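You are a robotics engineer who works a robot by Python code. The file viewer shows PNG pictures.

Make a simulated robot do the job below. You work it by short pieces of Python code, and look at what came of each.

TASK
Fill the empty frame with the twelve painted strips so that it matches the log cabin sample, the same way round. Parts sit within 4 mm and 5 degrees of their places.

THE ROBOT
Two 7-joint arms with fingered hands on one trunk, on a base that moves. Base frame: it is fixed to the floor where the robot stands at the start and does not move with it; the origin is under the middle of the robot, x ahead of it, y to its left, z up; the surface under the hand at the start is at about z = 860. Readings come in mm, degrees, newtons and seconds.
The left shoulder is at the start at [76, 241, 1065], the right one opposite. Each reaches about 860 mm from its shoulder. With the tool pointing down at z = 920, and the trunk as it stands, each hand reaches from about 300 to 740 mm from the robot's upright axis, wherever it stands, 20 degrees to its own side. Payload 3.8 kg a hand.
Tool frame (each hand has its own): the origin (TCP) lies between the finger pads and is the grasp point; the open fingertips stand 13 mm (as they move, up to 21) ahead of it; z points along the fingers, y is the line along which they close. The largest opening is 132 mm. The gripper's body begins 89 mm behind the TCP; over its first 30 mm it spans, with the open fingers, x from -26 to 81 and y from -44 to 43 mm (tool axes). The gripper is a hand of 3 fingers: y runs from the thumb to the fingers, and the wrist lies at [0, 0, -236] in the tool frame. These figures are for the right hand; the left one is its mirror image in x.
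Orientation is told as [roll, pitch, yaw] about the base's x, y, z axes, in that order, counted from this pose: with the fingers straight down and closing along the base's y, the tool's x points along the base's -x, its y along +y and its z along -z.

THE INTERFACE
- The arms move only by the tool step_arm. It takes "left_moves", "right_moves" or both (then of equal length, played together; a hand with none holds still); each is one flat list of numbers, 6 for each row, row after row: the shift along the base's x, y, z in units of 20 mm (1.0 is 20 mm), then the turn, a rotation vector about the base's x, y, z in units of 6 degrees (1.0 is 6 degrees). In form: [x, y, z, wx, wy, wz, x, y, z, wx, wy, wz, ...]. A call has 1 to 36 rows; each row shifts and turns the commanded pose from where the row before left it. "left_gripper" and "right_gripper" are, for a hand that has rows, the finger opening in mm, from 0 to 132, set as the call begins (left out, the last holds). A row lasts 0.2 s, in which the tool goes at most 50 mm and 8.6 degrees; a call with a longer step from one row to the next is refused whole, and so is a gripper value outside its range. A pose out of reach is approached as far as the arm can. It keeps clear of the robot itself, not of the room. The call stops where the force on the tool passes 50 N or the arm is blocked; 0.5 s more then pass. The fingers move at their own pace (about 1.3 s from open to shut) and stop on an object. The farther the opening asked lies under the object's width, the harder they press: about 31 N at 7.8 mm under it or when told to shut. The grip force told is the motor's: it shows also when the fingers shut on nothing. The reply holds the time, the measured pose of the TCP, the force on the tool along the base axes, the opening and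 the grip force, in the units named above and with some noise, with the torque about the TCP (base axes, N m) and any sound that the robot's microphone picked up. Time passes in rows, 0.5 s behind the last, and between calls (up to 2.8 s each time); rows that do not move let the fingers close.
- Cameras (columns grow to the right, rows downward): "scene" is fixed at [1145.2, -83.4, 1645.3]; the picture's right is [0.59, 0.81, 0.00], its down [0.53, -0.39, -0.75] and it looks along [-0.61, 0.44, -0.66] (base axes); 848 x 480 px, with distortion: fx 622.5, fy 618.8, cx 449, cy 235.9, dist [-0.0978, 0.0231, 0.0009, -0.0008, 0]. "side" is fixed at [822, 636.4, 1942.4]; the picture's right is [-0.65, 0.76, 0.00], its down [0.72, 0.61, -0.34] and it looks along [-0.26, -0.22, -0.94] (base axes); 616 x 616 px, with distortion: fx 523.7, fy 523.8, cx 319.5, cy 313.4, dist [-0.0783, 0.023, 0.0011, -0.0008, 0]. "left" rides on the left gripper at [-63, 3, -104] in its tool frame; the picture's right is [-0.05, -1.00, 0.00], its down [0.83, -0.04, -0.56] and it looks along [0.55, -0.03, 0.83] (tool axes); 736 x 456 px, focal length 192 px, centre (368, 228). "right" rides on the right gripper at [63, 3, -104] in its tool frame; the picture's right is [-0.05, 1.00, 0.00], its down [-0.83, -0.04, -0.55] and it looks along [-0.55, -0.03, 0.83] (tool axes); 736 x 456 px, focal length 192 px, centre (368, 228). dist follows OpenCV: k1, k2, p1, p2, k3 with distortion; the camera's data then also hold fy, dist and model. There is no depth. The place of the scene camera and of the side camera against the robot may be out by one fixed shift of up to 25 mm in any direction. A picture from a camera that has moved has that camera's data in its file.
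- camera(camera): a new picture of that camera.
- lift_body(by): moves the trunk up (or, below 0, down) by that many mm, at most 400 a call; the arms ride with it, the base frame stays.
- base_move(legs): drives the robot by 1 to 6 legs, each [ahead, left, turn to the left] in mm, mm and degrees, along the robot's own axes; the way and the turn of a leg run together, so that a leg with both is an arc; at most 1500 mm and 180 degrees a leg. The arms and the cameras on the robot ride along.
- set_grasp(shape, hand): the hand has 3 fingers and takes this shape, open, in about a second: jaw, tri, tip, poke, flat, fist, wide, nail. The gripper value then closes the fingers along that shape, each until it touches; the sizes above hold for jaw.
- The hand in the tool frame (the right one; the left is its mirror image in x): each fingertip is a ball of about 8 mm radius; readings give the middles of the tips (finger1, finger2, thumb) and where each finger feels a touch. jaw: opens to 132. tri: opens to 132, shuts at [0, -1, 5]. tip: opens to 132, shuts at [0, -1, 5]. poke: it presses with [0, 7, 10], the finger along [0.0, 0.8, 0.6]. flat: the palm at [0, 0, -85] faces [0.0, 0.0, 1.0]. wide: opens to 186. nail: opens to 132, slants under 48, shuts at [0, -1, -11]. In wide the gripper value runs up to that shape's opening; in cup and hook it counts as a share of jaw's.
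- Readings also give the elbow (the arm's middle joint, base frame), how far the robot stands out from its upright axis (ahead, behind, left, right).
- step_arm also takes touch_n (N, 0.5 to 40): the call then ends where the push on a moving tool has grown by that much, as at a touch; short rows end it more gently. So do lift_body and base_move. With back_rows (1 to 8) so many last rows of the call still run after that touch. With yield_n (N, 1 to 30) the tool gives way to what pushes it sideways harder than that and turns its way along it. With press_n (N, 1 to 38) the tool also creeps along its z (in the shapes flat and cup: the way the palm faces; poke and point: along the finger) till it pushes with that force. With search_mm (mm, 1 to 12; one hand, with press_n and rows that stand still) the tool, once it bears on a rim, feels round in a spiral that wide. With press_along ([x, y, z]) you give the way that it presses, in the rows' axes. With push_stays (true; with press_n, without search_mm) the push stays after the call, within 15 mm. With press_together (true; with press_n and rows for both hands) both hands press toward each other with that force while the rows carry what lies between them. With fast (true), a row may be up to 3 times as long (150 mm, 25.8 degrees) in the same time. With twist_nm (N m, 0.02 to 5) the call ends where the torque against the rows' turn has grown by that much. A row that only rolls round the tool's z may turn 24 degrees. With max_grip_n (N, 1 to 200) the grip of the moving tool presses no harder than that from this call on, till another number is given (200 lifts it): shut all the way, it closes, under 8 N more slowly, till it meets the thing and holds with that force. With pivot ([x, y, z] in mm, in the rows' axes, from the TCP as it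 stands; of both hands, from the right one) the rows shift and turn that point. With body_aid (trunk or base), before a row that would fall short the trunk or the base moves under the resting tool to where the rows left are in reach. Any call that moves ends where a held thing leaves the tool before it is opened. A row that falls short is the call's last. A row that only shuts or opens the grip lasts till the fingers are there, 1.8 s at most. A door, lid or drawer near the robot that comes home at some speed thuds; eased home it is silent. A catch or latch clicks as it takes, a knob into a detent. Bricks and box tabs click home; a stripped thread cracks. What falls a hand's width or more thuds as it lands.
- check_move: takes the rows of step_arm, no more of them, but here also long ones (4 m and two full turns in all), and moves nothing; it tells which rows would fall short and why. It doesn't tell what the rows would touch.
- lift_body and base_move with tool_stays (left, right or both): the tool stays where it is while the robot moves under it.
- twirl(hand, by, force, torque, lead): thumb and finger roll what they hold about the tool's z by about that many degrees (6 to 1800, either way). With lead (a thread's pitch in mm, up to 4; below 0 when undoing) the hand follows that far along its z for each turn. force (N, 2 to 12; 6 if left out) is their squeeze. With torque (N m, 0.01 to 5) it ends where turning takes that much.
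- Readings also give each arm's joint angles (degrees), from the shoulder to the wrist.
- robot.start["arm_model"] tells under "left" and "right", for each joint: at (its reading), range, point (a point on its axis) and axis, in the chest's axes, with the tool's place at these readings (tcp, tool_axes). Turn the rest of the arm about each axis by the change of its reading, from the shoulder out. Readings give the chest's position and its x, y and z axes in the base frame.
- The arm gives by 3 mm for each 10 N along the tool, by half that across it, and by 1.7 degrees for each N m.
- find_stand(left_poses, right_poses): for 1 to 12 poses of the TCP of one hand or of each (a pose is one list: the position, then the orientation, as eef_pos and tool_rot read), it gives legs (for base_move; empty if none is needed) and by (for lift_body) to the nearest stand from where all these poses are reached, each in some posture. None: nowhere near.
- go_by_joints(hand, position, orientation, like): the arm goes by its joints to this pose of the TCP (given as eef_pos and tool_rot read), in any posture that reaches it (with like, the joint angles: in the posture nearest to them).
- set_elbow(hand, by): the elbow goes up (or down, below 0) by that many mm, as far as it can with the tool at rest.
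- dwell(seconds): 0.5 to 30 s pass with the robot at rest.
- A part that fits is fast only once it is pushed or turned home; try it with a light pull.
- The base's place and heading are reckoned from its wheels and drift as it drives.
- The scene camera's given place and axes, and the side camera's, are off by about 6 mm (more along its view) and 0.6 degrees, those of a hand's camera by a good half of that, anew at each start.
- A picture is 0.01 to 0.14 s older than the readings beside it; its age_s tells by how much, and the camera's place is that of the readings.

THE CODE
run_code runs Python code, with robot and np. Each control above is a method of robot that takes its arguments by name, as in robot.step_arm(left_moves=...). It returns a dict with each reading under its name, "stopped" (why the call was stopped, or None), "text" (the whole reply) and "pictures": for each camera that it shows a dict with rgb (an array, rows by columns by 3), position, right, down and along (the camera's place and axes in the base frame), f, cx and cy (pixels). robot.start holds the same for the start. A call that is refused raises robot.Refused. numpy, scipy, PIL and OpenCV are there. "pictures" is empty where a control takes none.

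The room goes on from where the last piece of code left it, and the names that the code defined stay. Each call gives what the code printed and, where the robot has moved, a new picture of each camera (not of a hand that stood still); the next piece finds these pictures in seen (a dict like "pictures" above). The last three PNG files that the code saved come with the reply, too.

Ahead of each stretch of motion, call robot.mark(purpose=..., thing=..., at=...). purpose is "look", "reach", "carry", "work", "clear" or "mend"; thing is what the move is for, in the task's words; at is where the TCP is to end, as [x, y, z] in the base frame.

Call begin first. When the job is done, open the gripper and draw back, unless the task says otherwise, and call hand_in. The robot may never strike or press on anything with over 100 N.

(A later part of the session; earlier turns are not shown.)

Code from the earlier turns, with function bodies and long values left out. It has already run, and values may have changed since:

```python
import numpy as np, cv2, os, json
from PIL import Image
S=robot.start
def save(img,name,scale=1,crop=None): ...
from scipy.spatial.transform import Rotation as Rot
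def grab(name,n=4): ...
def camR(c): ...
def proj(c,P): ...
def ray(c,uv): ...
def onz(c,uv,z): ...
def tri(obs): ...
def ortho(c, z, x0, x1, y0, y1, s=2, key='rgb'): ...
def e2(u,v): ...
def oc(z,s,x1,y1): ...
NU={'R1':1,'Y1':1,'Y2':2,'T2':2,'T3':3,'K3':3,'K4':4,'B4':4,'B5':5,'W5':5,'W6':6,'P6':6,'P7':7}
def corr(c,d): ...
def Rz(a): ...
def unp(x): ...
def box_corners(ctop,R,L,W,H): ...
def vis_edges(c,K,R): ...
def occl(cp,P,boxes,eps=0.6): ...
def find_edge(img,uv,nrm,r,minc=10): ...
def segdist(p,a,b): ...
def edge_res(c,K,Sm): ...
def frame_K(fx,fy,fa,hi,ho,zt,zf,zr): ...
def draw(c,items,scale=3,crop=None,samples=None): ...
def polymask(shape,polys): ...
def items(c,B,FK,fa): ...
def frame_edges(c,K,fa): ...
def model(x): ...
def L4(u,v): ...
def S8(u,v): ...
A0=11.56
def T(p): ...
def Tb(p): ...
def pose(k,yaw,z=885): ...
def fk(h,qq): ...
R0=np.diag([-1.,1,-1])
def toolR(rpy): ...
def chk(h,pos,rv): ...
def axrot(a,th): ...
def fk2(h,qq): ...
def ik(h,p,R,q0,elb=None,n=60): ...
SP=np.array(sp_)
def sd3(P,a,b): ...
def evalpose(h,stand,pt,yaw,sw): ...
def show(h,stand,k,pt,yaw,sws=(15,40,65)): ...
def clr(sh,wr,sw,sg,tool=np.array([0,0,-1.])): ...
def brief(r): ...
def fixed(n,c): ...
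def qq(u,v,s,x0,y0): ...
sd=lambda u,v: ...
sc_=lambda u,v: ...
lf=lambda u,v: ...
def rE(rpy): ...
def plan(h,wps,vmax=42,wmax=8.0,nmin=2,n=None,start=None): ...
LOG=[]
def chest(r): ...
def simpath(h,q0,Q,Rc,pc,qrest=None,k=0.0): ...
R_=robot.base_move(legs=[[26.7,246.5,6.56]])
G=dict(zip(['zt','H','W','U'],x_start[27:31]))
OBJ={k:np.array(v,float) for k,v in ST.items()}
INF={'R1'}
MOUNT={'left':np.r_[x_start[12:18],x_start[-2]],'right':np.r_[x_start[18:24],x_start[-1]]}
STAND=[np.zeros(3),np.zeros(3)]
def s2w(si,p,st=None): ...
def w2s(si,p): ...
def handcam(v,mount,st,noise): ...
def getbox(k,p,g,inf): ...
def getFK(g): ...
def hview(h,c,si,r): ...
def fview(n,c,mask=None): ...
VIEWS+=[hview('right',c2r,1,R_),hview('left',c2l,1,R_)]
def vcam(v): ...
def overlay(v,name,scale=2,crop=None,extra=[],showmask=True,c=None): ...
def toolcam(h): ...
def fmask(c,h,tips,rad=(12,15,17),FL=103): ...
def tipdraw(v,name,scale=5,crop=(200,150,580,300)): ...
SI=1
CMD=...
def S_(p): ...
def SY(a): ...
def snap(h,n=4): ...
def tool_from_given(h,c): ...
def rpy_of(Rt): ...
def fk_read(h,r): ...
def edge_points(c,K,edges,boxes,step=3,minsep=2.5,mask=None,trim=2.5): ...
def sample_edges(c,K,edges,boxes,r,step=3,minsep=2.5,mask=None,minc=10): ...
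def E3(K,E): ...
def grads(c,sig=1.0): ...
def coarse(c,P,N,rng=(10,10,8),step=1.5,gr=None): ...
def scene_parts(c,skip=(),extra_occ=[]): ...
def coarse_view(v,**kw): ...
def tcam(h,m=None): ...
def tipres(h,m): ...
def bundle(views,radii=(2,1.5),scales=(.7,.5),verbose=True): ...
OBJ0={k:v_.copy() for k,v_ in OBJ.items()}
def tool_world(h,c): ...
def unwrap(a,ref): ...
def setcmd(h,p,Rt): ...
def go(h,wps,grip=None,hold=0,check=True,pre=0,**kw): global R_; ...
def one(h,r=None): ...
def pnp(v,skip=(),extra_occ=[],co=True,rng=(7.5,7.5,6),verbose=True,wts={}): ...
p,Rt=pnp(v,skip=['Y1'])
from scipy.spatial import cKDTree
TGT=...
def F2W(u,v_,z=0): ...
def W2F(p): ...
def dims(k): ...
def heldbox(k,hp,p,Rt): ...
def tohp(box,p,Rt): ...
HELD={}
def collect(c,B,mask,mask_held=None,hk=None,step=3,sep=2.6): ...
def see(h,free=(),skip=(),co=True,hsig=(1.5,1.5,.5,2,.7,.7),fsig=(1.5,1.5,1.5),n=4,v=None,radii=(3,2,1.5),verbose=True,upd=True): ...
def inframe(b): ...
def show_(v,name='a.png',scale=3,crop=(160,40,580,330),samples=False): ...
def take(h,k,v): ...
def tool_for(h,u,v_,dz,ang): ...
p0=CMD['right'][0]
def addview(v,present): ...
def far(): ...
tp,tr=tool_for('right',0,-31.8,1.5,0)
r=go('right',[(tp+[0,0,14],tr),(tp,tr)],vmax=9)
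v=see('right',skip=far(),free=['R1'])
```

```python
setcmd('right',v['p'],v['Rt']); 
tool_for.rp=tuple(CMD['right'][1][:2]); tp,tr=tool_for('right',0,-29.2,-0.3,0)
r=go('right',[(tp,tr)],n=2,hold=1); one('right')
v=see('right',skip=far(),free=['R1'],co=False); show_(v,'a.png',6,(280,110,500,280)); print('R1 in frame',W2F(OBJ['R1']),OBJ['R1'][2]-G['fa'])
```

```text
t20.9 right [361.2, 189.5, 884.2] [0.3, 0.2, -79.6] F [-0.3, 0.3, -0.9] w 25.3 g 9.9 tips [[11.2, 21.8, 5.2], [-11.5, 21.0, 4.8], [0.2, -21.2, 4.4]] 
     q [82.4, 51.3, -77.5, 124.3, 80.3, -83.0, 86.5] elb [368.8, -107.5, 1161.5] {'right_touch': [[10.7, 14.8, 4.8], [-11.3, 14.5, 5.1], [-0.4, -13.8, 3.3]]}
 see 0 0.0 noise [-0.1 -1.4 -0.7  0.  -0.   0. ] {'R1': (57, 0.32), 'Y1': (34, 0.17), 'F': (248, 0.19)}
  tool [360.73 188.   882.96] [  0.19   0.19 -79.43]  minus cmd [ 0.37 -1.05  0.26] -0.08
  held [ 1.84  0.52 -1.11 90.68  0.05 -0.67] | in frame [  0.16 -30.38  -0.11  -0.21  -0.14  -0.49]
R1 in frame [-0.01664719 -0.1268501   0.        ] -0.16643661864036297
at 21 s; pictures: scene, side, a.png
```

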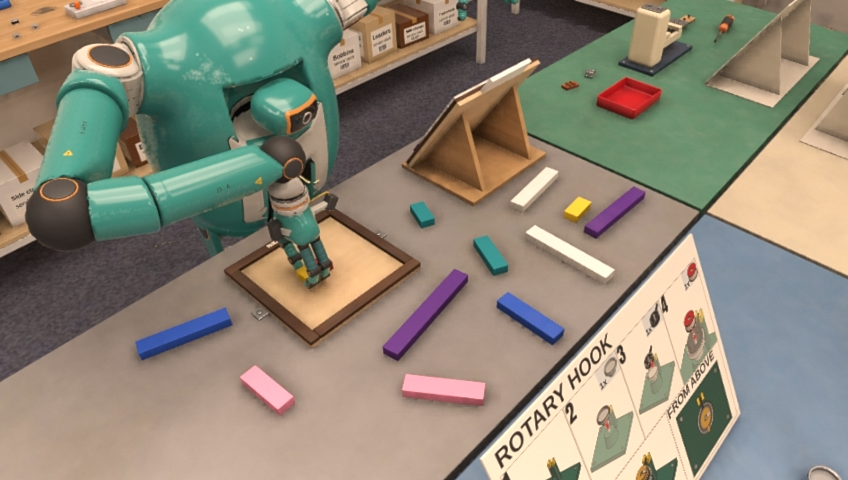

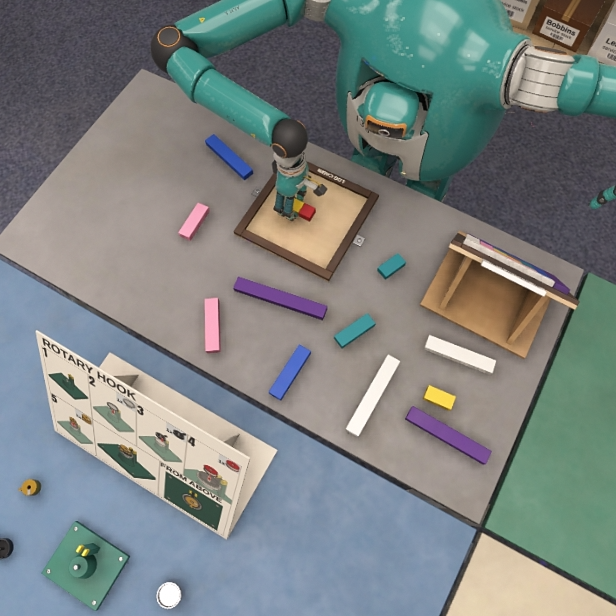

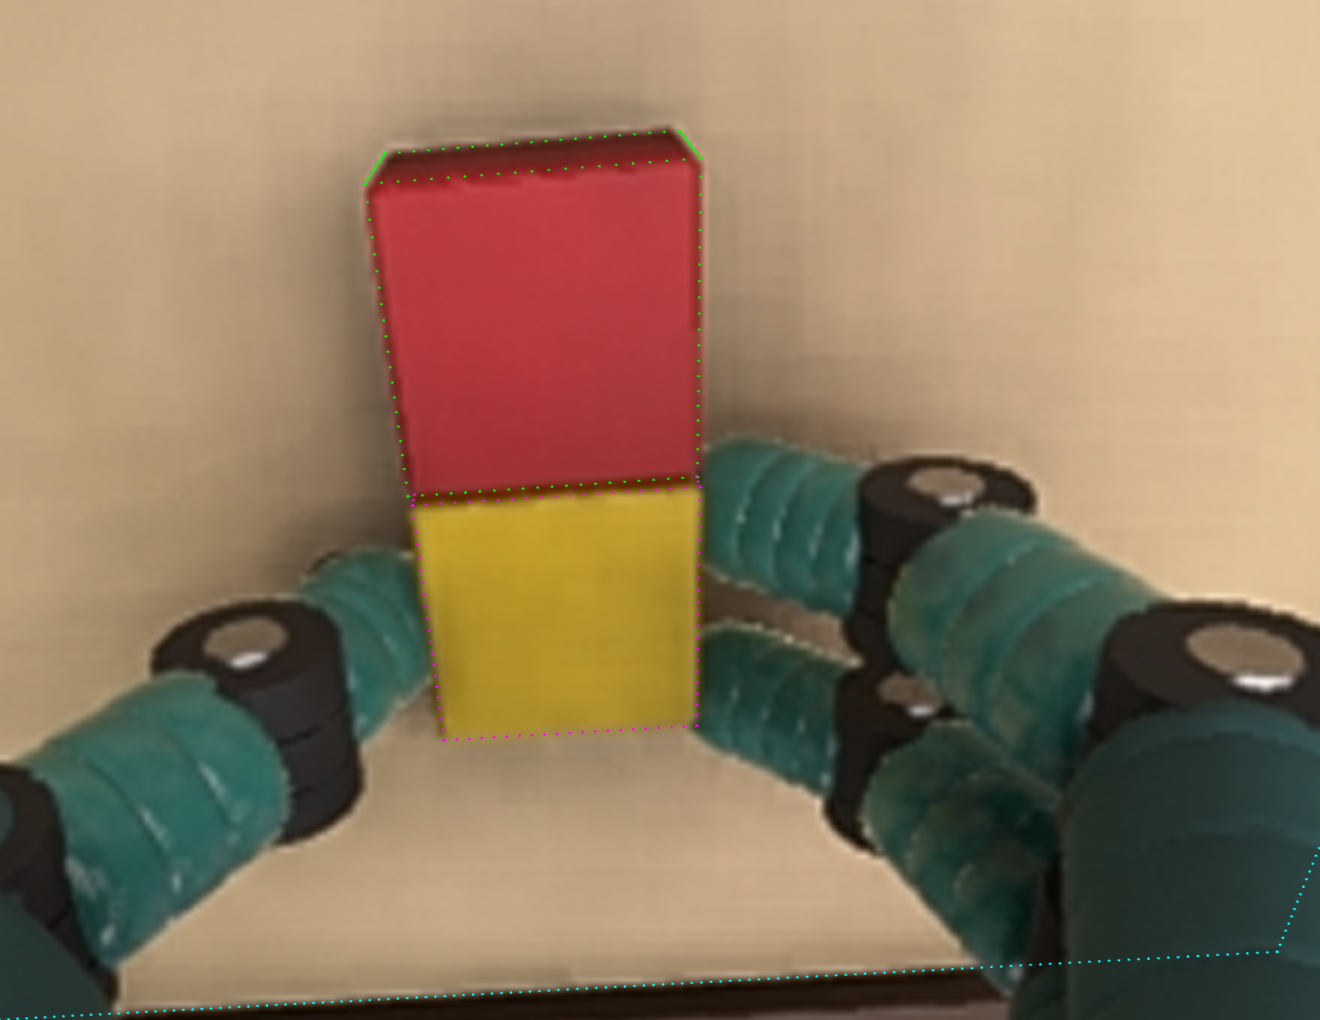

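```python
def nudge(h,du,dv,dz=0,da=0,n=1,hold=0,**kw):
    d=Rz(G['fa'])@[du,dv,dz]
    return go(h,[(CMD[h][0]+d,CMD[h][1]+[0,0,da])],n=n,hold=hold,check=False,**kw)
def drop(h,v):
    k,hp=HELD.pop(h); b=v['B'][k]
    OBJ[k]=np.array([b[0][0],b[0][1],Rot.from_matrix(b[1]).as_euler('ZYX',degrees=True)[0]]); INF.add(k)
def report():
    for k in TGT:
        if k in INF:
            f=W2F(OBJ[k]); print('  ',k,'off u,v',(f[:2]-np.array(TGT[k][:2])*G['U']).round(2),'deg',round(float((OBJ[k][2]-G['fa']+45)%90-45),2))
setcmd('right',v['p'],v['Rt'])
r=nudge('right',0,0.9,-0.3); one('right')
v=see('right',skip=far(),co=False); drop('right',v)
robot.mark(purpose='clear',thing='small yellow strip',at=[round(a) for a in S_(CMD['right'][0]+[0,0,45])])
r=go('right',[(CMD['right'][0]+[0,0,45],CMD['right'][1])],pre=2,grip=44,vmax=20); one('right')
v=see('right',skip=far(),free=['Y1']); report(); show_(v,'a.png',6,(280,80,500,250))
```

```text
t21.4 right [361.6, 187.8, 884.1] [0.3, 0.1, -79.6] F [0.0, -1.3, 2.5] w 25.3 g 9.6 tips [[11.2, 21.8, 5.2], [-11.5, 21.0, 4.8], [0.2, -21.2, 4.4]] 
     q [82.5, 51.1, -77.5, 124.3, 80.2, -83.0, 86.6] elb [369.5, -107.3, 1159.7] {'right_touch': [[11.1, 15.7, 5.0], [-10.4, 15.1, 4.8], [-0.2, -14.2, 4.3]]}
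 see 0 0.0 noise [-0.3 -1.1  0.5 -0.   0.  -0. ] {'R1': (54, 0.3), 'Y1': (34, 0.09), 'F': (250, 0.2)}
  tool [360.59 188.59 882.65] [  0.19   0.15 -79.45]  minus cmd [ 0.04 -0.3  -0.01] -0.02
  held [ 1.43  0.38 -1.14 91.26  0.03 -0.66] | in frame [  0.   -30.18  -0.4    0.34  -0.17  -0.51]
t23.9 right [361.8, 189.0, 927.9] [0.3, 0.2, -79.5] F [0.0, -0.5, 0.0] w 44.5 g 0.1 tips [[12.5, 29.5, 5.6], [-12.0, 29.6, 5.0], [0.1, -31.6, 3.4]] 
     q [86.5, 52.9, -73.5, 125.9, 86.8, -86.1, 86.8] elb [370.4, -110.9, 1187.3] {}
 see [ 0.  -1.5  1.5] 0.97 noise [ 0.3 -1.4  0.6 -0.  -0.   0. ] {'Y1': (27, 0.17), 'R1': (39, 0.25), 'F': (243, 0.06)}
  tool [359.93 189.05 928.04] [  0.2    0.21 -79.37]  minus cmd [-0.63  0.17  0.38] 0.06
   Y1 off u,v [-0.1   0.31] deg 0.29
   R1 off u,v [-0.02 -0.13] deg -0.17
at 24 s; pictures: scene, right, side, a.png
```

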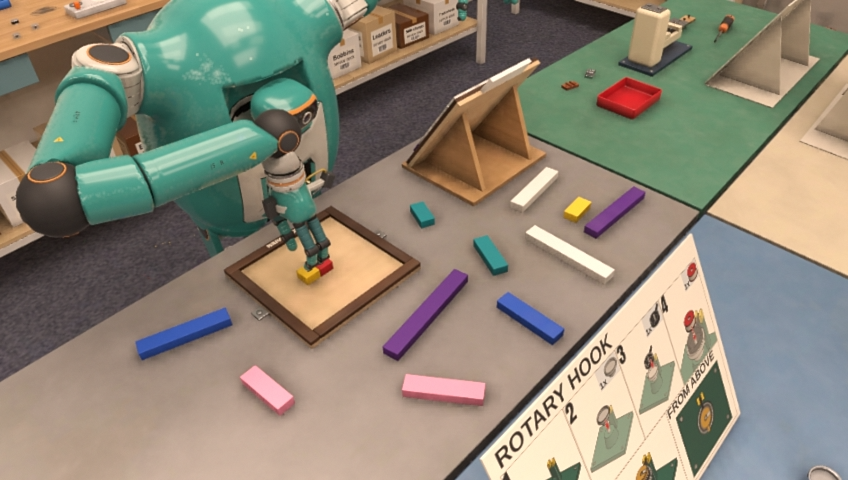

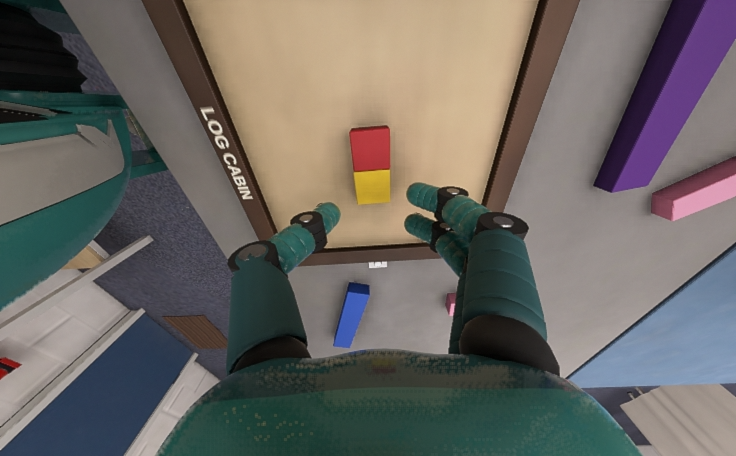

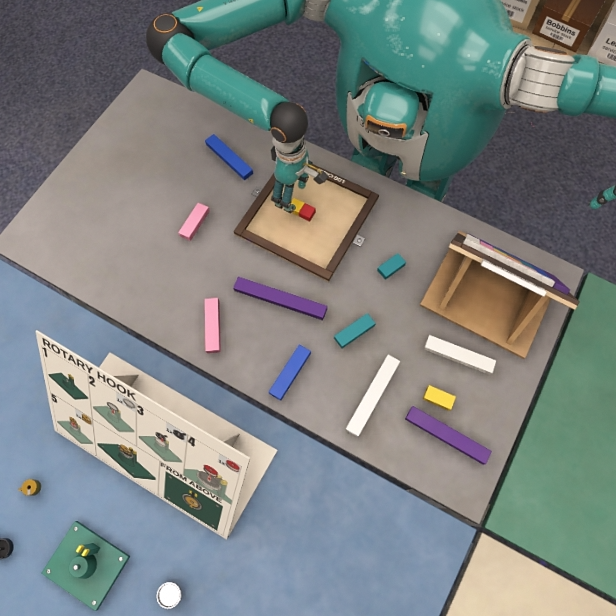

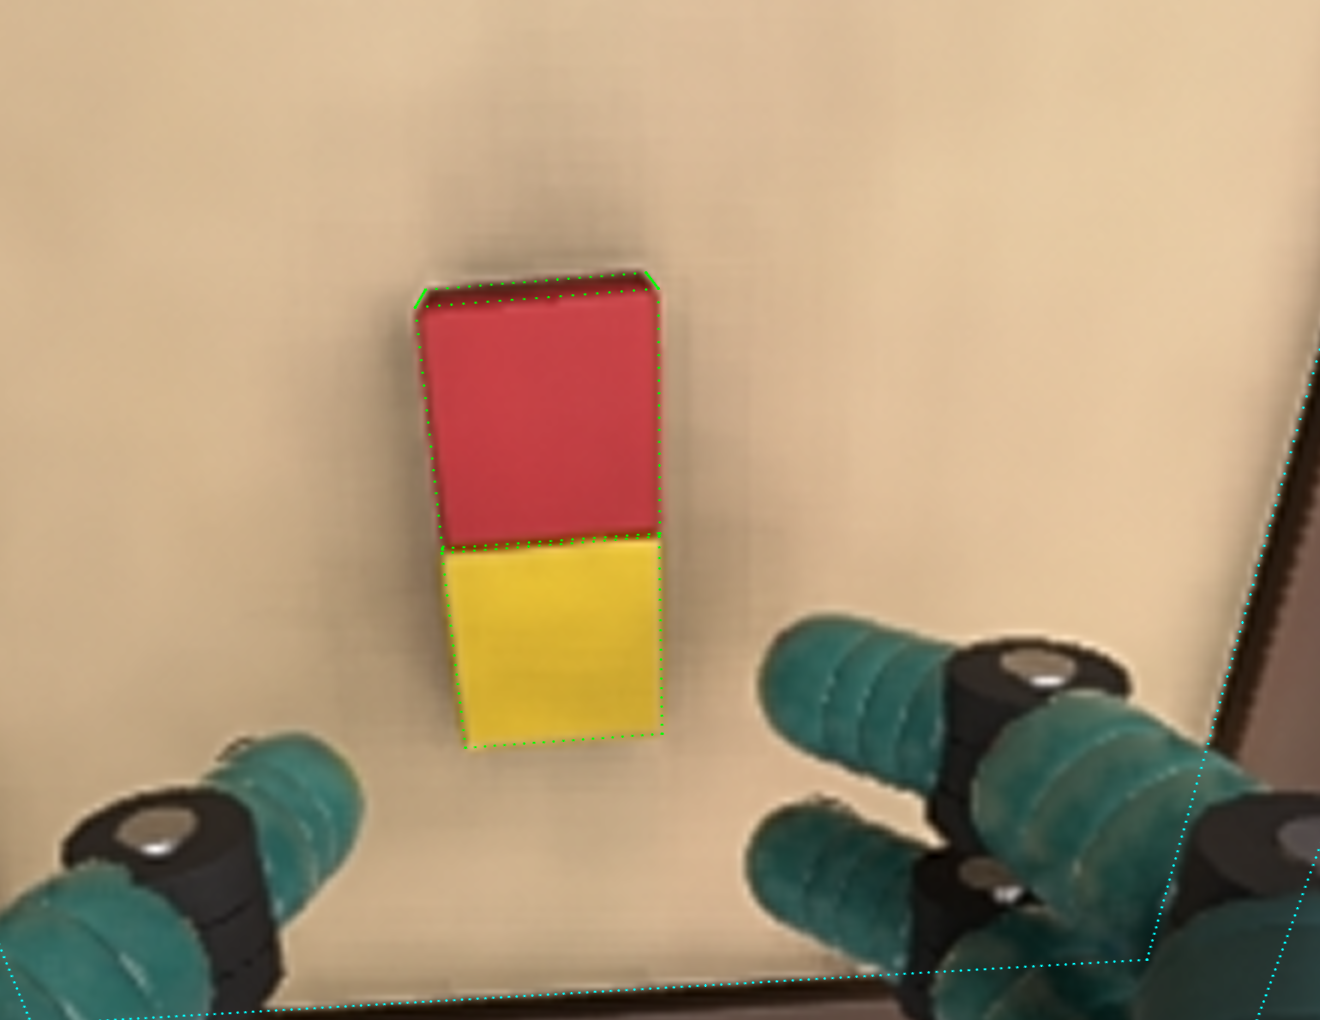

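```python
OBJ0['Y1f']=OBJ['Y1'].copy()
def present(): return [k if (k not in INF or k=='R1') else k+'f' for k in OBJ if k not in [HELD[h][0] for h in HELD]]
addview(v,present())
setcmd('right',v['p'],v['Rt']); CMD['right'][1][:2]=0
def swivel(h,r):
    _,_,P=fk_read(h,r); return swv(h,P)
def swv(h,P):
    sg=1 if h=='left' else -1; d=P[5]-P[1]; d/=np.linalg.norm(d); side=np.cross([0,0,1],d)*sg; side/=np.linalg.norm(side); up=np.cross(d,side)*sg
    e=P[3]-P[1]; return round(float(np.degrees(np.arctan2(e@up,e@side))),1)
q_before=R_['right_joint angles']; st_before=[S_(CMD['right'][0]),CMD['right'][1].copy()]
tp=np.r_[OBJ['K3'][:2],935]; yaw=OBJ['K3'][2]-90
robot.mark(purpose='reach',thing='short pink strip',at=[round(a) for a in S_(tp-[0,0,60])])
wp=[(tp*.5+CMD['right'][0]*.5+[0,0,15],[0,0,(yaw+CMD['right'][1][2])/2]),(tp,[0,0,yaw])]
r=go('right',wp,grip=104); one('right')
Rc,pc=chest(R_)
rows,Q=plan('right',[(S_(a),b) for a,b in wp],start=st_before)
q,P,e=simpath('right',q_before,Q,Rc,pc)[-1]; print('min-norm',q.round(1),P[3].round(),swv('right',P))
print([(h,swivel(h,r_)) for h,_,r_ in LOG]); print('start',swivel('left',S),swivel('right',S))
# the first right move
rows,Q=plan('right',[(np.array([610.7,168,1008]),[0,0,-71.6]),(np.array([635.7,133.2,938]),[0,0,-83.6])],start=[np.array([438.5,365,1118.]),np.array([0,0,6.3])])
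q,P,e=simpath('right',[112.4,24.5,-65.4,75.2,102.4,-102.1,-12.9],Q,Rc,pc)[-1]; print('min-norm first',q.round(1),P[3].round(),swv('right',P))
```

```text
t25.9 right [543.0, 30.1, 934.7] [0.0, 0.4, -76.0] F [0.5, 0.5, 0.8] w 101.6 g 0.0 tips [[11.7, 60.2, 6.4], [-11.7, 59.8, 4.4], [0.0, -61.2, 4.7]] 
     q [83.2, 66.9, -72.5, 92.4, 92.8, -83.9, 35.6] elb [331.4, -175.3, 1201.5] {}
min-norm [ 82.5  66.8 -71.5  93.2  92.  -84.6  35.7] [ 329. -177. 1198.] 5.4
[('left', -28.0), ('right', 3.5), ('right', 3.4), ('right', 3.4), ('right', 3.3), ('right', 2.7), ('right', 2.5), ('right', 2.4), ('right', 2.4), ('right', 2.2), ('right', 6.0)]
start 12.3 -3.8
min-norm first [ 92.3  40.8 -75.9  56.1  92.6 -86.6  34.1] [ 391.  -37. 1191.] 3.9
at 26 s; pictures: scene, right, side
```

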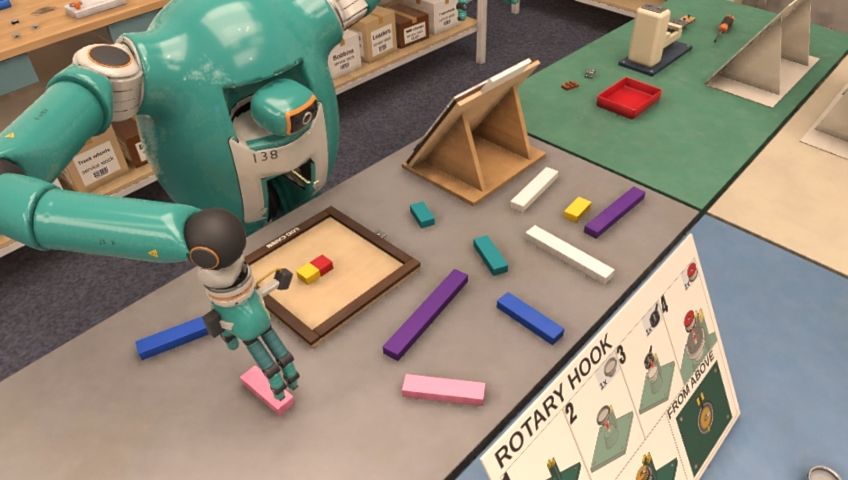

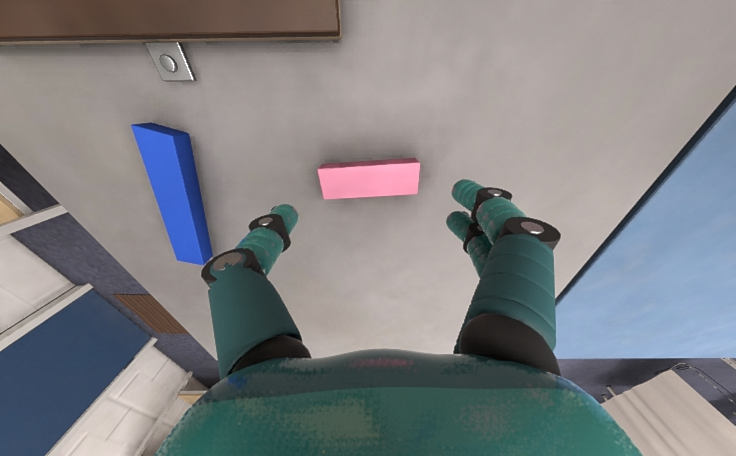

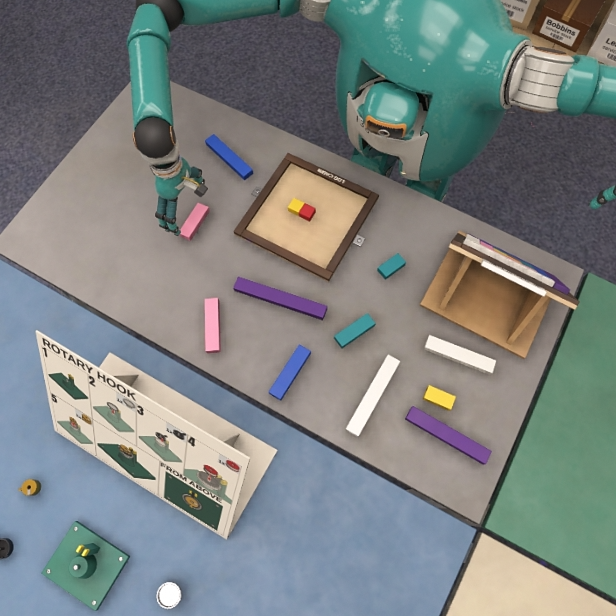

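```python
Rc,pc=chest(R_)
SPW=SP@Rz(A0).T+[0,-3,0]
def armclear(P,tcp,Rt,h='left',w=80):
    """P etc. in stand coords"""
    P=s2w(SI,P); tcp=s2w(SI,tcp); sx=1 if h=='right' else -1
    ua=sd3(SPW,P[1],P[3])-52; fa=sd3(SPW,P[3],P[5])-40; hd=sd3(SPW,P[5],tcp-Rt[:,2]*100)-42
    fi=min(sd3(SPW,tcp+Rt@[0,s*32,-85],tcp+Rt@[0,s*(w/2+10),8]) for s in(1,-1))-24
    ca=sd3(SPW,tcp+Rt@[0,0,-120],tcp+Rt@[sx*66,3,-108])-20
    return [int(a) for a in(ua,fa,hd,fi,ca)]
def fkw(h,q):
    p,Rt,P=fk(h,q); return Rc@p+pc,Rc@Rt,P@Rc.T+pc
def iksw(h,pos,rpy,sw,q0):
    sg=1 if h=='left' else -1; pos=S_(pos); Rt=toolR(rpy); wr=pos-Rt[:,2]*236
    sh=pc+Rc@np.array([36,sg*238,20]); d=wr-sh; D=np.linalg.norm(d); d/=D
    side=np.cross([0,0,1],d)*sg; side/=np.linalg.norm(side); up=np.cross(d,side)*sg
    el=(sh+wr)/2+np.sqrt(max(311**2-D*D/4,400))*(np.cos(np.radians(sw))*side+np.sin(np.radians(sw))*up)
    q,e,P=ik(h,(pos-pc)@Rc,Rc.T@Rt,q0,(el-pc)@Rc,150); return q,e
qn=np.array(R_['left_joint angles'])
for z in(1180,1120,1060):
    qt,e=iksw('left',[*OBJ['Y2'][:2],z],[0,0,16],58,[120,60,-120,60,-50,70,-70]); print(z,qt.round(),round(e,1))
    for t in np.linspace(0,1,11):
        p,Rt,P=fkw('left',qn+(qt-qn)*t); print('   ',T(p)[0].round(),rpy_of(Rt).round(),'elb',T(P[3])[0].round(),armclear(P,p,Rt,w=132))
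print('straight rows')
rows,Q=plan('left',[(np.array([340,740,1175.]),[0,-6,12]),(np.array([505,708,1130.]),[0,0,16])],start=[np.array([116.9,780.3,1151.5]),np.array([0,-12,6.3])])
for (q,P,e),w in zip(simpath('left',qn,Q,Rc,pc),Q[1:]): print(q.round(),round(e,1),swv('left',P),armclear(P,w[:3],toolR(w[3:]),w=132))
```

```text
1180 [ 139.   59. -147.   54.  -34.   88.  -82.] 0.1
    [ 271.  743. 1153.] [ -0. -12.   6.] elb [  -5.  797. 1196.] [261, 312, 189, 122, 196]
    [ 313.  714. 1096.] [-19. -11.   6.] elb [  37.  803. 1140.] [255, 239, 114, 60, 119]
    [ 361.  664. 1053.] [-34.  -8.   3.] elb [  94.  800. 1097.] [209, 149, 30, -19, 46]
    [ 407.  600. 1025.] [-46.  -5.  -4.] elb [ 163.  786. 1073.] [146, 60, -30, -16, -5]
    [ 444.  530. 1008.] [-53.  -0. -11.] elb [ 233.  763. 1072.] [86, 0, -8, -17, 15]
    [470. 470. 997.] [-54.   5. -18.] elb [ 297.  733. 1094.] [41, -19, 35, 20, 58]
    [493. 431. 990.] [-50.  12. -21.] elb [ 349.  700. 1135.] [25, -15, 71, 66, 94]
    [522. 423. 990.] [-41.  17. -19.] elb [ 381.  666. 1193.] [53, 31, 101, 101, 124]
    [ 563.  450. 1012.] [-27.  19. -10.] elb [ 392.  637. 1261.] [106, 95, 118, 125, 145]
    [ 610.  510. 1072.] [-12.  13.   3.] elb [ 378.  613. 1333.] [175, 169, 146, 142, 179]
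    [ 639.  595. 1180.] [-0. -0. 16.] elb [ 341.  597. 1401.] [232, 253, 209, 164, 245]
1120 [ 137.   62. -147.   63.  -36.   79.  -79.] 0.1
    [ 271.  743. 1153.] [ -0. -12.   6.] elb [  -5.  797. 1196.] [261, 312, 189, 122, 196]
    [ 315.  711. 1096.] [-18. -11.   6.] elb [  37.  803. 1141.] [255, 237, 112, 57, 118]
    [ 364.  658. 1053.] [-33.  -9.   3.] elb [  94.  800. 1100.] [211, 148, 29, -17, 48]
    [ 409.  591. 1025.] [-44.  -6.  -3.] elb [ 160.  788. 1077.] [150, 61, -27, -18, -15]
    [ 444.  520. 1007.] [-51.  -2. -10.] elb [ 229.  766. 1075.] [92, 6, -14, -17, 11]
    [467. 458. 993.] [-52.   4. -16.] elb [ 291.  738. 1095.] [48, -26, 29, 22, 51]
    [487. 419. 981.] [-49.  10. -19.] elb [ 342.  707. 1135.] [29, -17, 66, 67, 91]
    [513. 411. 973.] [-40.  15. -17.] elb [ 375.  676. 1189.] [56, 23, 92, 101, 121]
    [552. 439. 983.] [-26.  17.  -9.] elb [ 387.  648. 1254.] [102, 80, 113, 124, 136]
    [ 601.  503. 1028.] [-12.  12.   3.] elb [ 376.  625. 1323.] [169, 146, 127, 141, 156]
    [ 639.  595. 1120.] [-0. -0. 16.] elb [ 342.  611. 1390.] [227, 223, 172, 153, 206]
1060 [ 133.   62. -147.   69.  -38.   71.  -77.] 0.1
    [ 271.  743. 1153.] [ -0. -12.   6.] elb [  -5.  797. 1196.] [261, 312, 189, 122, 196]
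    [ 317.  709. 1095.] [-18. -12.   6.] elb [  36.  803. 1142.] [255, 236, 110, 54, 117]
    [ 366.  654. 1051.] [-33. -10.   3.] elb [  91.  801. 1101.] [213, 146, 27, -17, 47]
    [ 410.  585. 1021.] [-44.  -7.  -2.] elb [ 156.  789. 1078.] [154, 59, -30, -21, -18]
    [ 443.  512. 1001.] [-51.  -2.  -8.] elb [ 223.  768. 1074.] [97, 4, -16, -15, 14]
    [464. 449. 983.] [-52.   3. -14.] elb [ 284.  742. 1092.] [52, -33, 29, 25, 53]
    [481. 408. 965.] [-49.   9. -17.] elb [ 335.  712. 1127.] [29, -29, 63, 69, 89]
    [504. 400. 949.] [-40.  14. -15.] elb [ 369.  682. 1178.] [54, 6, 90, 103, 114]
    [542. 430. 948.] [-27.  16.  -7.] elb [ 385.  655. 1240.] [90, 57, 113, 126, 137]
    [593. 497. 980.] [-12.  11.   4.] elb [ 379.  633. 1307.] [153, 116, 121, 142, 144]
    [ 639.  595. 1060.] [-0. -0. 16.] elb [ 351.  618. 1373.] [216, 186, 148, 154, 176]
straight rows
[-49.  77.  97. 120. -69. 114. -76.] 0.0 -26.2 [262, 307, 182, 113, 193]
[-50.  83.  96. 118. -69. 112. -72.] 0.0 -21.9 [262, 297, 171, 94, 183]
[-51.  90.  94. 114. -69. 110. -68.] 0.0 -16.4 [262, 285, 159, 76, 169]
[-52.  97.  92. 110. -70. 107. -66.] 0.0 -11.1 [263, 270, 139, 59, 161]
[-53. 104.  90. 104. -70. 105. -64.] 0.0 -6.1 [263, 256, 125, 36, 160]
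[-54. 111.  89.  98. -70. 103. -63.] 0.0 -1.7 [263, 244, 119, 30, 160]
[-56. 119.  88.  90. -70. 102. -63.] 0.0 2.3 [251, 234, 122, 46, 163]
[-58. 126.  86.  82. -70. 101. -64.] 0.0 6.1 [236, 222, 130, 68, 170]
[-60. 134.  85.  73. -69.  99. -66.] 0.0 9.7 [221, 208, 141, 95, 179]
[-62. 141.  85.  63. -69.  99. -68.] 0.0 12.9 [199, 192, 154, 118, 191]
[-65. 147.  85.  52. -69.  99. -71.] 14.7 14.3 [181, 180, 168, 139, 202]
[-66. 147.  85.  47. -69. 100. -73.] 49.1 13.5 [177, 177, 176, 151, 209]
at 26 s; pictures: none, as the robot has not moved
```

```python
stL=[np.array([116.9,780.3,1151.5]),np.array([0,-12,6.3])]
def lin(q0,q1,w=76,show=False):
    out=[]
    for t in np.linspace(0,1,15):
        p,Rt,P=fkw('left',q0+(q1-q0)*t); out.append((p,min(armclear(P,p,Rt,w=w))))
        if show: print('   ',T(p)[0].round(),rpy_of(Rt).round(),'elb',T(P[3])[0].round(),armclear(P,p,Rt,w=w))
    z=np.array([o[0][2] for o in out]); return round(min(z[0],z[-1])-z.min()),min(o[1] for o in out)
res=[]
for A in [(270,760,1185),(300,755,1185),(330,745,1185),(360,740,1185),(300,800,1185),(340,790,1185)]:
    rows,Q=plan('left',[(np.array(A,float),[0,-6,14])],start=stL)
    qa,P,e=simpath('left',qn,Q,Rc,pc)[-1]; print('A',A,qa.round(),round(e,1),armclear(P,Q[-1,:3],toolR(Q[-1,3:]),w=76))
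    for Bp,sw in [((430,715,1180),25),((430,715,1180),45),((470,710,1170),45),((504,705,1160),58),((504,705,1200),58)]:
        qb,e=iksw('left',Bp,[0,0,16],sw,[120,60,-120,60,-50,70,-70]); print('     B',Bp,sw,qb.round(),round(e,1),lin(qa,qb))
```

```text
A (270, 760, 1185) [-54. 105.  92. 101. -70. 109. -62.] 0.0 [263, 264, 137, 46, 171]
     B (430, 715, 1180) 25 [ 140.   82. -122.   78.  -58.   95.  -66.] 0.0 (100, -10)
     B (430, 715, 1180) 45 [ 153.   74. -147.   77.  -46.   86.  -72.] 0.1 (132, -19)
     B (470, 710, 1170) 45 [ 144.   69. -142.   68.  -44.   86.  -75.] 0.0 (145, -18)
     B (504, 705, 1160) 58 [ 139.   61. -147.   59.  -35.   85.  -80.] 0.2 (174, -15)
     B (504, 705, 1200) 58 [ 140.   58. -147.   51.  -34.   91.  -82.] 0.1 (194, -13)
A (300, 755, 1185) [-54. 110.  90.  97. -70. 107. -62.] 0.0 [263, 254, 131, 40, 171]
     B (430, 715, 1180) 25 [ 140.   82. -122.   78.  -58.   95.  -66.] 0.0 (96, 2)
     B (430, 715, 1180) 45 [ 153.   74. -147.   77.  -46.   86.  -72.] 0.1 (130, -8)
     B (470, 710, 1170) 45 [ 144.   69. -142.   68.  -44.   86.  -75.] 0.0 (144, -10)
     B (504, 705, 1160) 58 [ 139.   61. -147.   59.  -35.   85.  -80.] 0.2 (175, -4)
     B (504, 705, 1200) 58 [ 140.   58. -147.   51.  -34.   91.  -82.] 0.1 (194, 0)
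A (330, 745, 1185) [-54. 115.  89.  93. -70. 105. -61.] 0.0 [258, 246, 130, 45, 171]
     B (430, 715, 1180) 25 [ 140.   82. -122.   78.  -58.   95.  -66.] 0.0 (92, 19)
     B (430, 715, 1180) 45 [ 153.   74. -147.   77.  -46.   86.  -72.] 0.1 (126, 7)
     B (470, 710, 1170) 45 [ 144.   69. -142.   68.  -44.   86.  -75.] 0.0 (141, 10)
     B (504, 705, 1160) 58 [ 139.   61. -147.   59.  -35.   85.  -80.] 0.2 (173, 11)
     B (504, 705, 1200) 58 [ 140.   58. -147.   51.  -34.   91.  -82.] 0.1 (192, 14)
A (360, 740, 1185) [-55. 121.  88.  87. -70. 103. -62.] 0.0 [249, 238, 134, 60, 175]
     B (430, 715, 1180) 25 [ 140.   82. -122.   78.  -58.   95.  -66.] 0.0 (87, 37)
     B (430, 715, 1180) 45 [ 153.   74. -147.   77.  -46.   86.  -72.] 0.1 (123, 26)
     B (470, 710, 1170) 45 [ 144.   69. -142.   68.  -44.   86.  -75.] 0.0 (139, 32)
     B (504, 705, 1160) 58 [ 139.   61. -147.   59.  -35.   85.  -80.] 0.2 (171, 35)
     B (504, 705, 1200) 58 [ 140.   58. -147.   51.  -34.   91.  -82.] 0.1 (190, 39)
A (300, 800, 1185) [-54. 110.  88.  89. -73. 107. -71.] 0.0 [263, 259, 142, 43, 182]
     B (430, 715, 1180) 25 [ 140.   82. -122.   78.  -58.   95.  -66.] 0.0 (102, 14)
     B (430, 715, 1180) 45 [ 153.   74. -147.   77.  -46.   86.  -72.] 0.1 (137, 6)
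     B (470, 710, 1170) 45 [ 144.   69. -142.   68.  -44.   86.  -75.] 0.0 (151, 17)
     B (504, 705, 1160) 58 [ 139.   61. -147.   59.  -35.   85.  -80.] 0.2 (182, 16)
     B (504, 705, 1200) 58 [ 140.   58. -147.   51.  -34.   91.  -82.] 0.1 (202, 11)
A (340, 790, 1185) [-55. 116.  86.  83. -72. 104. -71.] 0.0 [255, 246, 139, 54, 179]
     B (430, 715, 1180) 25 [ 140.   82. -122.   78.  -58.   95.  -66.] 0.0 (94, 37)
     B (430, 715, 1180) 45 [ 153.   74. -147.   77.  -46.   86.  -72.] 0.1 (130, 29)
     B (470, 710, 1170) 45 [ 144.   69. -142.   68.  -44.   86.  -75.] 0.0 (146, 40)
     B (504, 705, 1160) 58 [ 139.   61. -147.   59.  -35.   85.  -80.] 0.2 (179, 34)
     B (504, 705, 1200) 58 [ 140.   58. -147.   51.  -34.   91.  -82.] 0.1 (198, 30)
at 26 s; pictures: none, as the robot has not moved
```

```python
for A in [(275,815,1195),(290,815,1195),(305,815,1195),(320,815,1195)]:
    rows,Q=plan('left',[(np.array(A,float),[0,-7,14])],start=stL)
    sim=simpath('left',qn,Q,Rc,pc); qa,P,e=sim[-1]; print('A',A,T(np.array(A,float))[0].round(),qa.round(),round(e,1),armclear(P,Q[-1,:3],toolR(Q[-1,3:]),w=76),swv('left',P))
    for dx,sw in [(30,0),(50,5),(50,12),(70,12)]:
        Bp=s2w(SI,np.array(A,float)+[dx,-5,0])
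        qb,e=iksw('left',Bp,[0,-7,14],sw,[110,98,-85,85,-70,100,-70]); print('     B',dx,sw,qb.round(),round(e,1),lin(qa,qb))
```

```text
A (275, 815, 1195) [ 433.  743. 1195.] [-53. 106.  90.  90. -74. 110. -73.] 0.0 [263, 274, 160, 60, 198] -8.9
     B 30 0 [100. 111. -66.  94. -72. 107. -72.] 0.0 (12, 42)
     B 50 5 [ 170.  106. -140.   90.  -73.  103.  -74.] 0.1 (26, 37)
     B 50 12 [ 170.  106. -140.   90.  -73.  103.  -74.] 0.1 (26, 37)
     B 70 12 [ 170.  101. -146.   86.  -69.   97.  -76.] 0.1 (50, 26)
A (290, 815, 1195) [ 447.  740. 1195.] [-54. 108.  89.  88. -74. 109. -73.] 0.0 [263, 270, 158, 58, 197] -7.3
     B 30 0 [ 170.  108. -139.   90.  -74.  104.  -73.] 0.1 (15, 50)
     B 50 5 [ 163.  103. -136.   87.  -71.  100.  -75.] 0.0 (34, 43)
     B 50 12 [ 170.  102. -144.   87.  -70.   99.  -75.] 0.1 (39, 40)
     B 70 12 [ 162.   98. -140.   83.  -68.   96.  -77.] 0.0 (56, 34)
A (305, 815, 1195) [ 462.  737. 1195.] [-54. 111.  89.  85. -74. 108. -74.] 0.0 [263, 266, 156, 58, 196] -5.7
     B 30 0 [ 146.  106. -115.   89.  -73.  103.  -73.] 0.0 (17, 58)
     B 50 5 [ 148.  102. -121.   85.  -71.  100.  -75.] 0.0 (35, 53)
     B 50 12 [ 166.   99. -144.   84.  -68.   96.  -77.] 0.0 (51, 44)
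     B 70 12 [ 152.   97. -129.   81.  -68.   96.  -77.] 0.0 (58, 46)
A (320, 815, 1195) [ 477.  734. 1195.] [-54. 113.  88.  82. -74. 107. -75.] 0.0 [261, 261, 155, 61, 195] -4.1
     B 30 0 [ 131.  104. -100.   86.  -73.  104.  -74.] 0.0 (20, 61)
     B 50 5 [ 137.  100. -110.   82.  -72.  101.  -75.] 0.0 (38, 61)
     B 50 12 [ 155.   97. -133.   82.  -68.   96.  -77.] 0.0 (52, 54)
     B 70 12 [ 144.   95. -121.   78.  -68.   97.  -77.] 0.0 (60, 57)
at 26 s; pictures: none, as the robot has not moved
```

```python
CMD['left']=[s2w(SI,stL[0]),np.array([0,-12,6.4])]
robot.mark(purpose='reach',thing='longer yellow strip',at=[round(a) for a in S_([*OBJ['Y2'][:2],876])])
A=s2w(SI,[320,815,1195])
r=go('left',[(s2w(SI,[210,798,1185]),[0,-10,10]),(A,[0,-7,14])],grip=74); one('left')
Rc,pc=chest(R_); qa=np.array(R_['left_joint angles'])
Bp=s2w(SI,[370,810,1195]); qb,e=iksw('left',Bp,[0,-7,14],5,[130,100,-105,82,-72,101,-75]); print(qb.round(1),e,lin(qa,qb,show=True))
```

```text
t27.8 left [320.3, 813.7, 1195.7] [-0.1, -6.7, 13.7] F [-0.1, -0.4, 0.3] w 71.5 g 0.1 tips [[-11.2, 43.2, 5.9], [11.9, 43.0, 6.1], [0.2, -44.9, 3.9]] 
     q [-50.9, 113.4, 84.2, 81.7, -73.5, 106.8, -75.2] elb [23.5, 788.3, 1303.1] {}
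    [ 476.  735. 1196.] [-0. -7. 14.] elb [ 180.  769. 1305.] [261, 262, 157, 62, 197]
    [ 474.  745. 1196.] [ 0. -7. 15.] elb [ 174.  771. 1304.] [258, 266, 161, 66, 200]
    [ 472.  755. 1194.] [-0. -8. 17.] elb [ 170.  774. 1301.] [253, 266, 163, 69, 202]
    [ 472.  763. 1190.] [-1. -8. 18.] elb [ 168.  776. 1297.] [248, 263, 163, 71, 202]
    [ 473.  768. 1183.] [-2. -8. 19.] elb [ 168.  779. 1291.] [244, 259, 161, 71, 200]
    [ 477.  770. 1176.] [-3. -8. 20.] elb [ 171.  781. 1286.] [240, 253, 158, 70, 196]
    [ 483.  769. 1169.] [-4. -8. 20.] elb [ 176.  782. 1282.] [237, 246, 153, 68, 191]
    [ 490.  764. 1164.] [-5. -7. 19.] elb [ 183.  781. 1279.] [235, 239, 148, 65, 186]
    [ 499.  757. 1160.] [-5. -7. 19.] elb [ 191.  780. 1279.] [234, 233, 143, 62, 181]
    [ 507.  749. 1158.] [-5. -7. 18.] elb [ 200.  777. 1281.] [231, 229, 139, 61, 178]
    [ 515.  740. 1160.] [-5. -6. 17.] elb [ 208.  773. 1286.] [230, 229, 138, 62, 176]
    [ 521.  731. 1165.] [-4. -6. 16.] elb [ 214.  769. 1295.] [231, 231, 139, 66, 178]
    [ 525.  724. 1172.] [-3. -6. 15.] elb [ 218.  764. 1305.] [235, 235, 144, 71, 183]
    [ 526.  720. 1183.] [-2. -7. 14.] elb [ 219.  759. 1318.] [242, 243, 151, 77, 190]
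    [ 525.  719. 1195.] [-0. -7. 14.] elb [ 216.  754. 1331.] [250, 254, 160, 84, 199]
[ 137.4   99.7 -110.1   82.4  -71.7  100.5  -75.1] 8.469111873262886e-06 (37, 61)
at 28 s; pictures: scene, left, side
```

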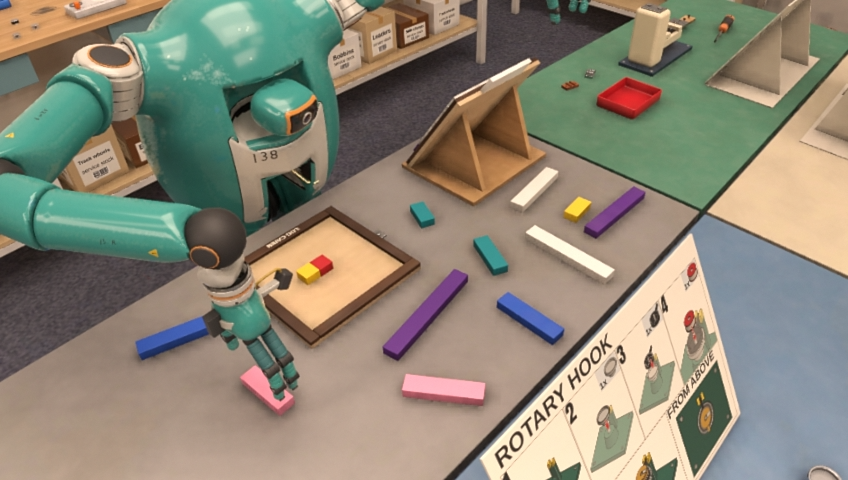

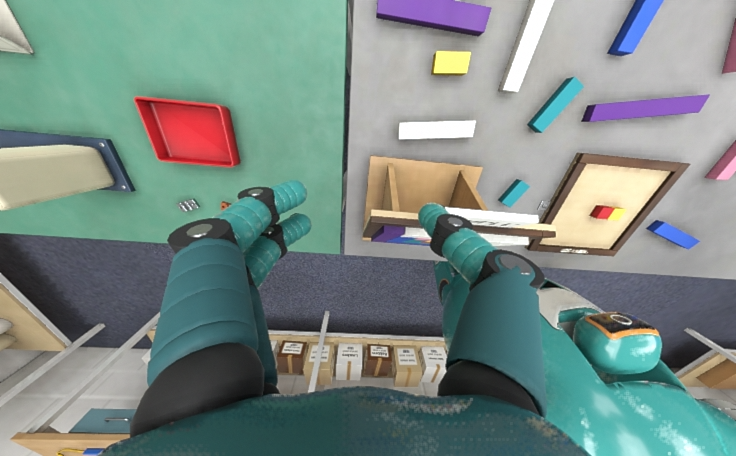

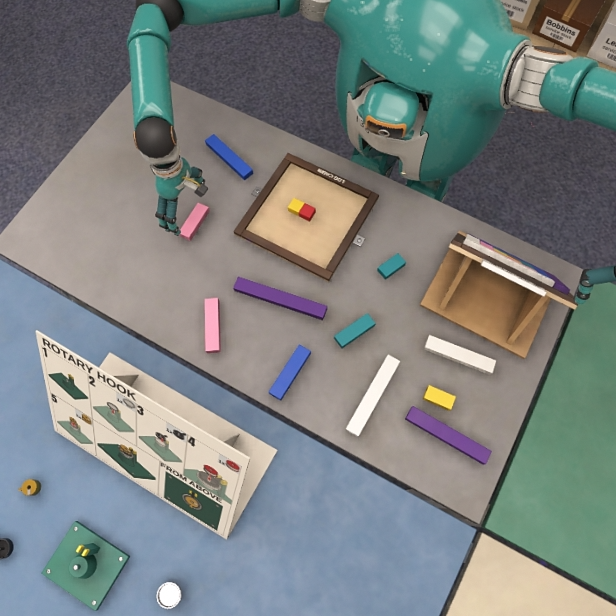

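```python
vL=snap('left'); 
for z in(1000,1060,1120):
    qt,e=iksw('left',[*OBJ['Y2'][:2],z],[0,0,16],58,[120,60,-120,60,-50,70,-70]); print(z,qt.round(),round(e,1),'direct',lin(qa,qt),'from B',lin(qb,qt))
for sw in(40,50,58):
    qt,e=iksw('left',[*OBJ['Y2'][:2],1040],[0,0,16],sw,[120,60,-120,60,-50,70,-70])
    rows,Q=plan('left',[(S_([*OBJ['Y2'][:2],875]),[0,0,16])],start=[S_([*OBJ['Y2'][:2],1040]),np.array([0,0,16.])])
    q,P,e=simpath('left',qt,Q,Rc,pc)[-1]; print(sw,qt.round(),'->',q.round(),swv('left',P),armclear(P,Q[-1,:3],toolR(Q[-1,3:]),w=76))
```

```text
1000 [ 127.   62. -146.   71.  -39.   63.  -76.] 0.0 direct (90, 18) from B (0, 82)
1060 [ 133.   62. -147.   68.  -38.   71.  -77.] 0.1 direct (116, 33) from B (0, 83)
1120 [ 137.   62. -147.   63.  -36.   79.  -79.] 0.1 direct (150, 30) from B (0, 84)
40 [ 122.   69. -126.   70.  -54.   75.  -69.] -> [ 104.   63. -126.   70.  -55.   56.  -69.] 46.4 [109, 55, 140, 208, 194]
50 [ 128.   66. -138.   70.  -45.   71.  -74.] -> [ 109.   60. -138.   70.  -45.   52.  -73.] 55.5 [121, 65, 140, 208, 194]
58 [ 131.   62. -147.   70.  -38.   68.  -77.] -> [ 112.   57. -145.   70.  -37.   50.  -77.] 62.0 [128, 70, 140, 208, 194]
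at 28 s; pictures: none, as the robot has not moved
```

```python
R_=robot.go_by_joints(hand='left',position=[370.,810.,1195.],orientation=[0,-7,14],like=[float(a) for a in qb]); one('left'); print(R_['stopped'])
qa=np.array(R_['left_joint angles'])
if np.abs(qa-qb).max()<30:
    Rc,pc=chest(R_); tw=np.array([*OBJ['Y2'][:2],960])
    qt,e=iksw('left',tw,[0,0,16],48,[120,60,-120,60,-50,70,-70]); c_=lin(qa,qt); print(qt.round(),c_)
    if c_[1]>50 and c_[0]<10:
        R_=robot.go_by_joints(hand='left',position=[float(a) for a in S_(tw)],orientation=[0,0,16],like=[float(a) for a in qt]); one('left'); print(R_['stopped'],swivel('left',R_))
        CMD['left']=[tw,np.array([0,0,16.1])]
```

```text
t34.7 left [368.8, 809.4, 1194.4] [-0.2, -6.9, 14.0] F [-0.5, 0.8, -0.1] w 74.0 g 0.1 tips [[-11.9, 45.2, 4.7], [11.5, 44.8, 4.8], [0.1, -46.4, 3.7]] 
     q [-50.2, 122.4, 77.3, 72.0, -71.1, 101.9, -77.5] elb [64.2, 769.9, 1323.3] {}
None
at 35 s; pictures: scene, left, side
```

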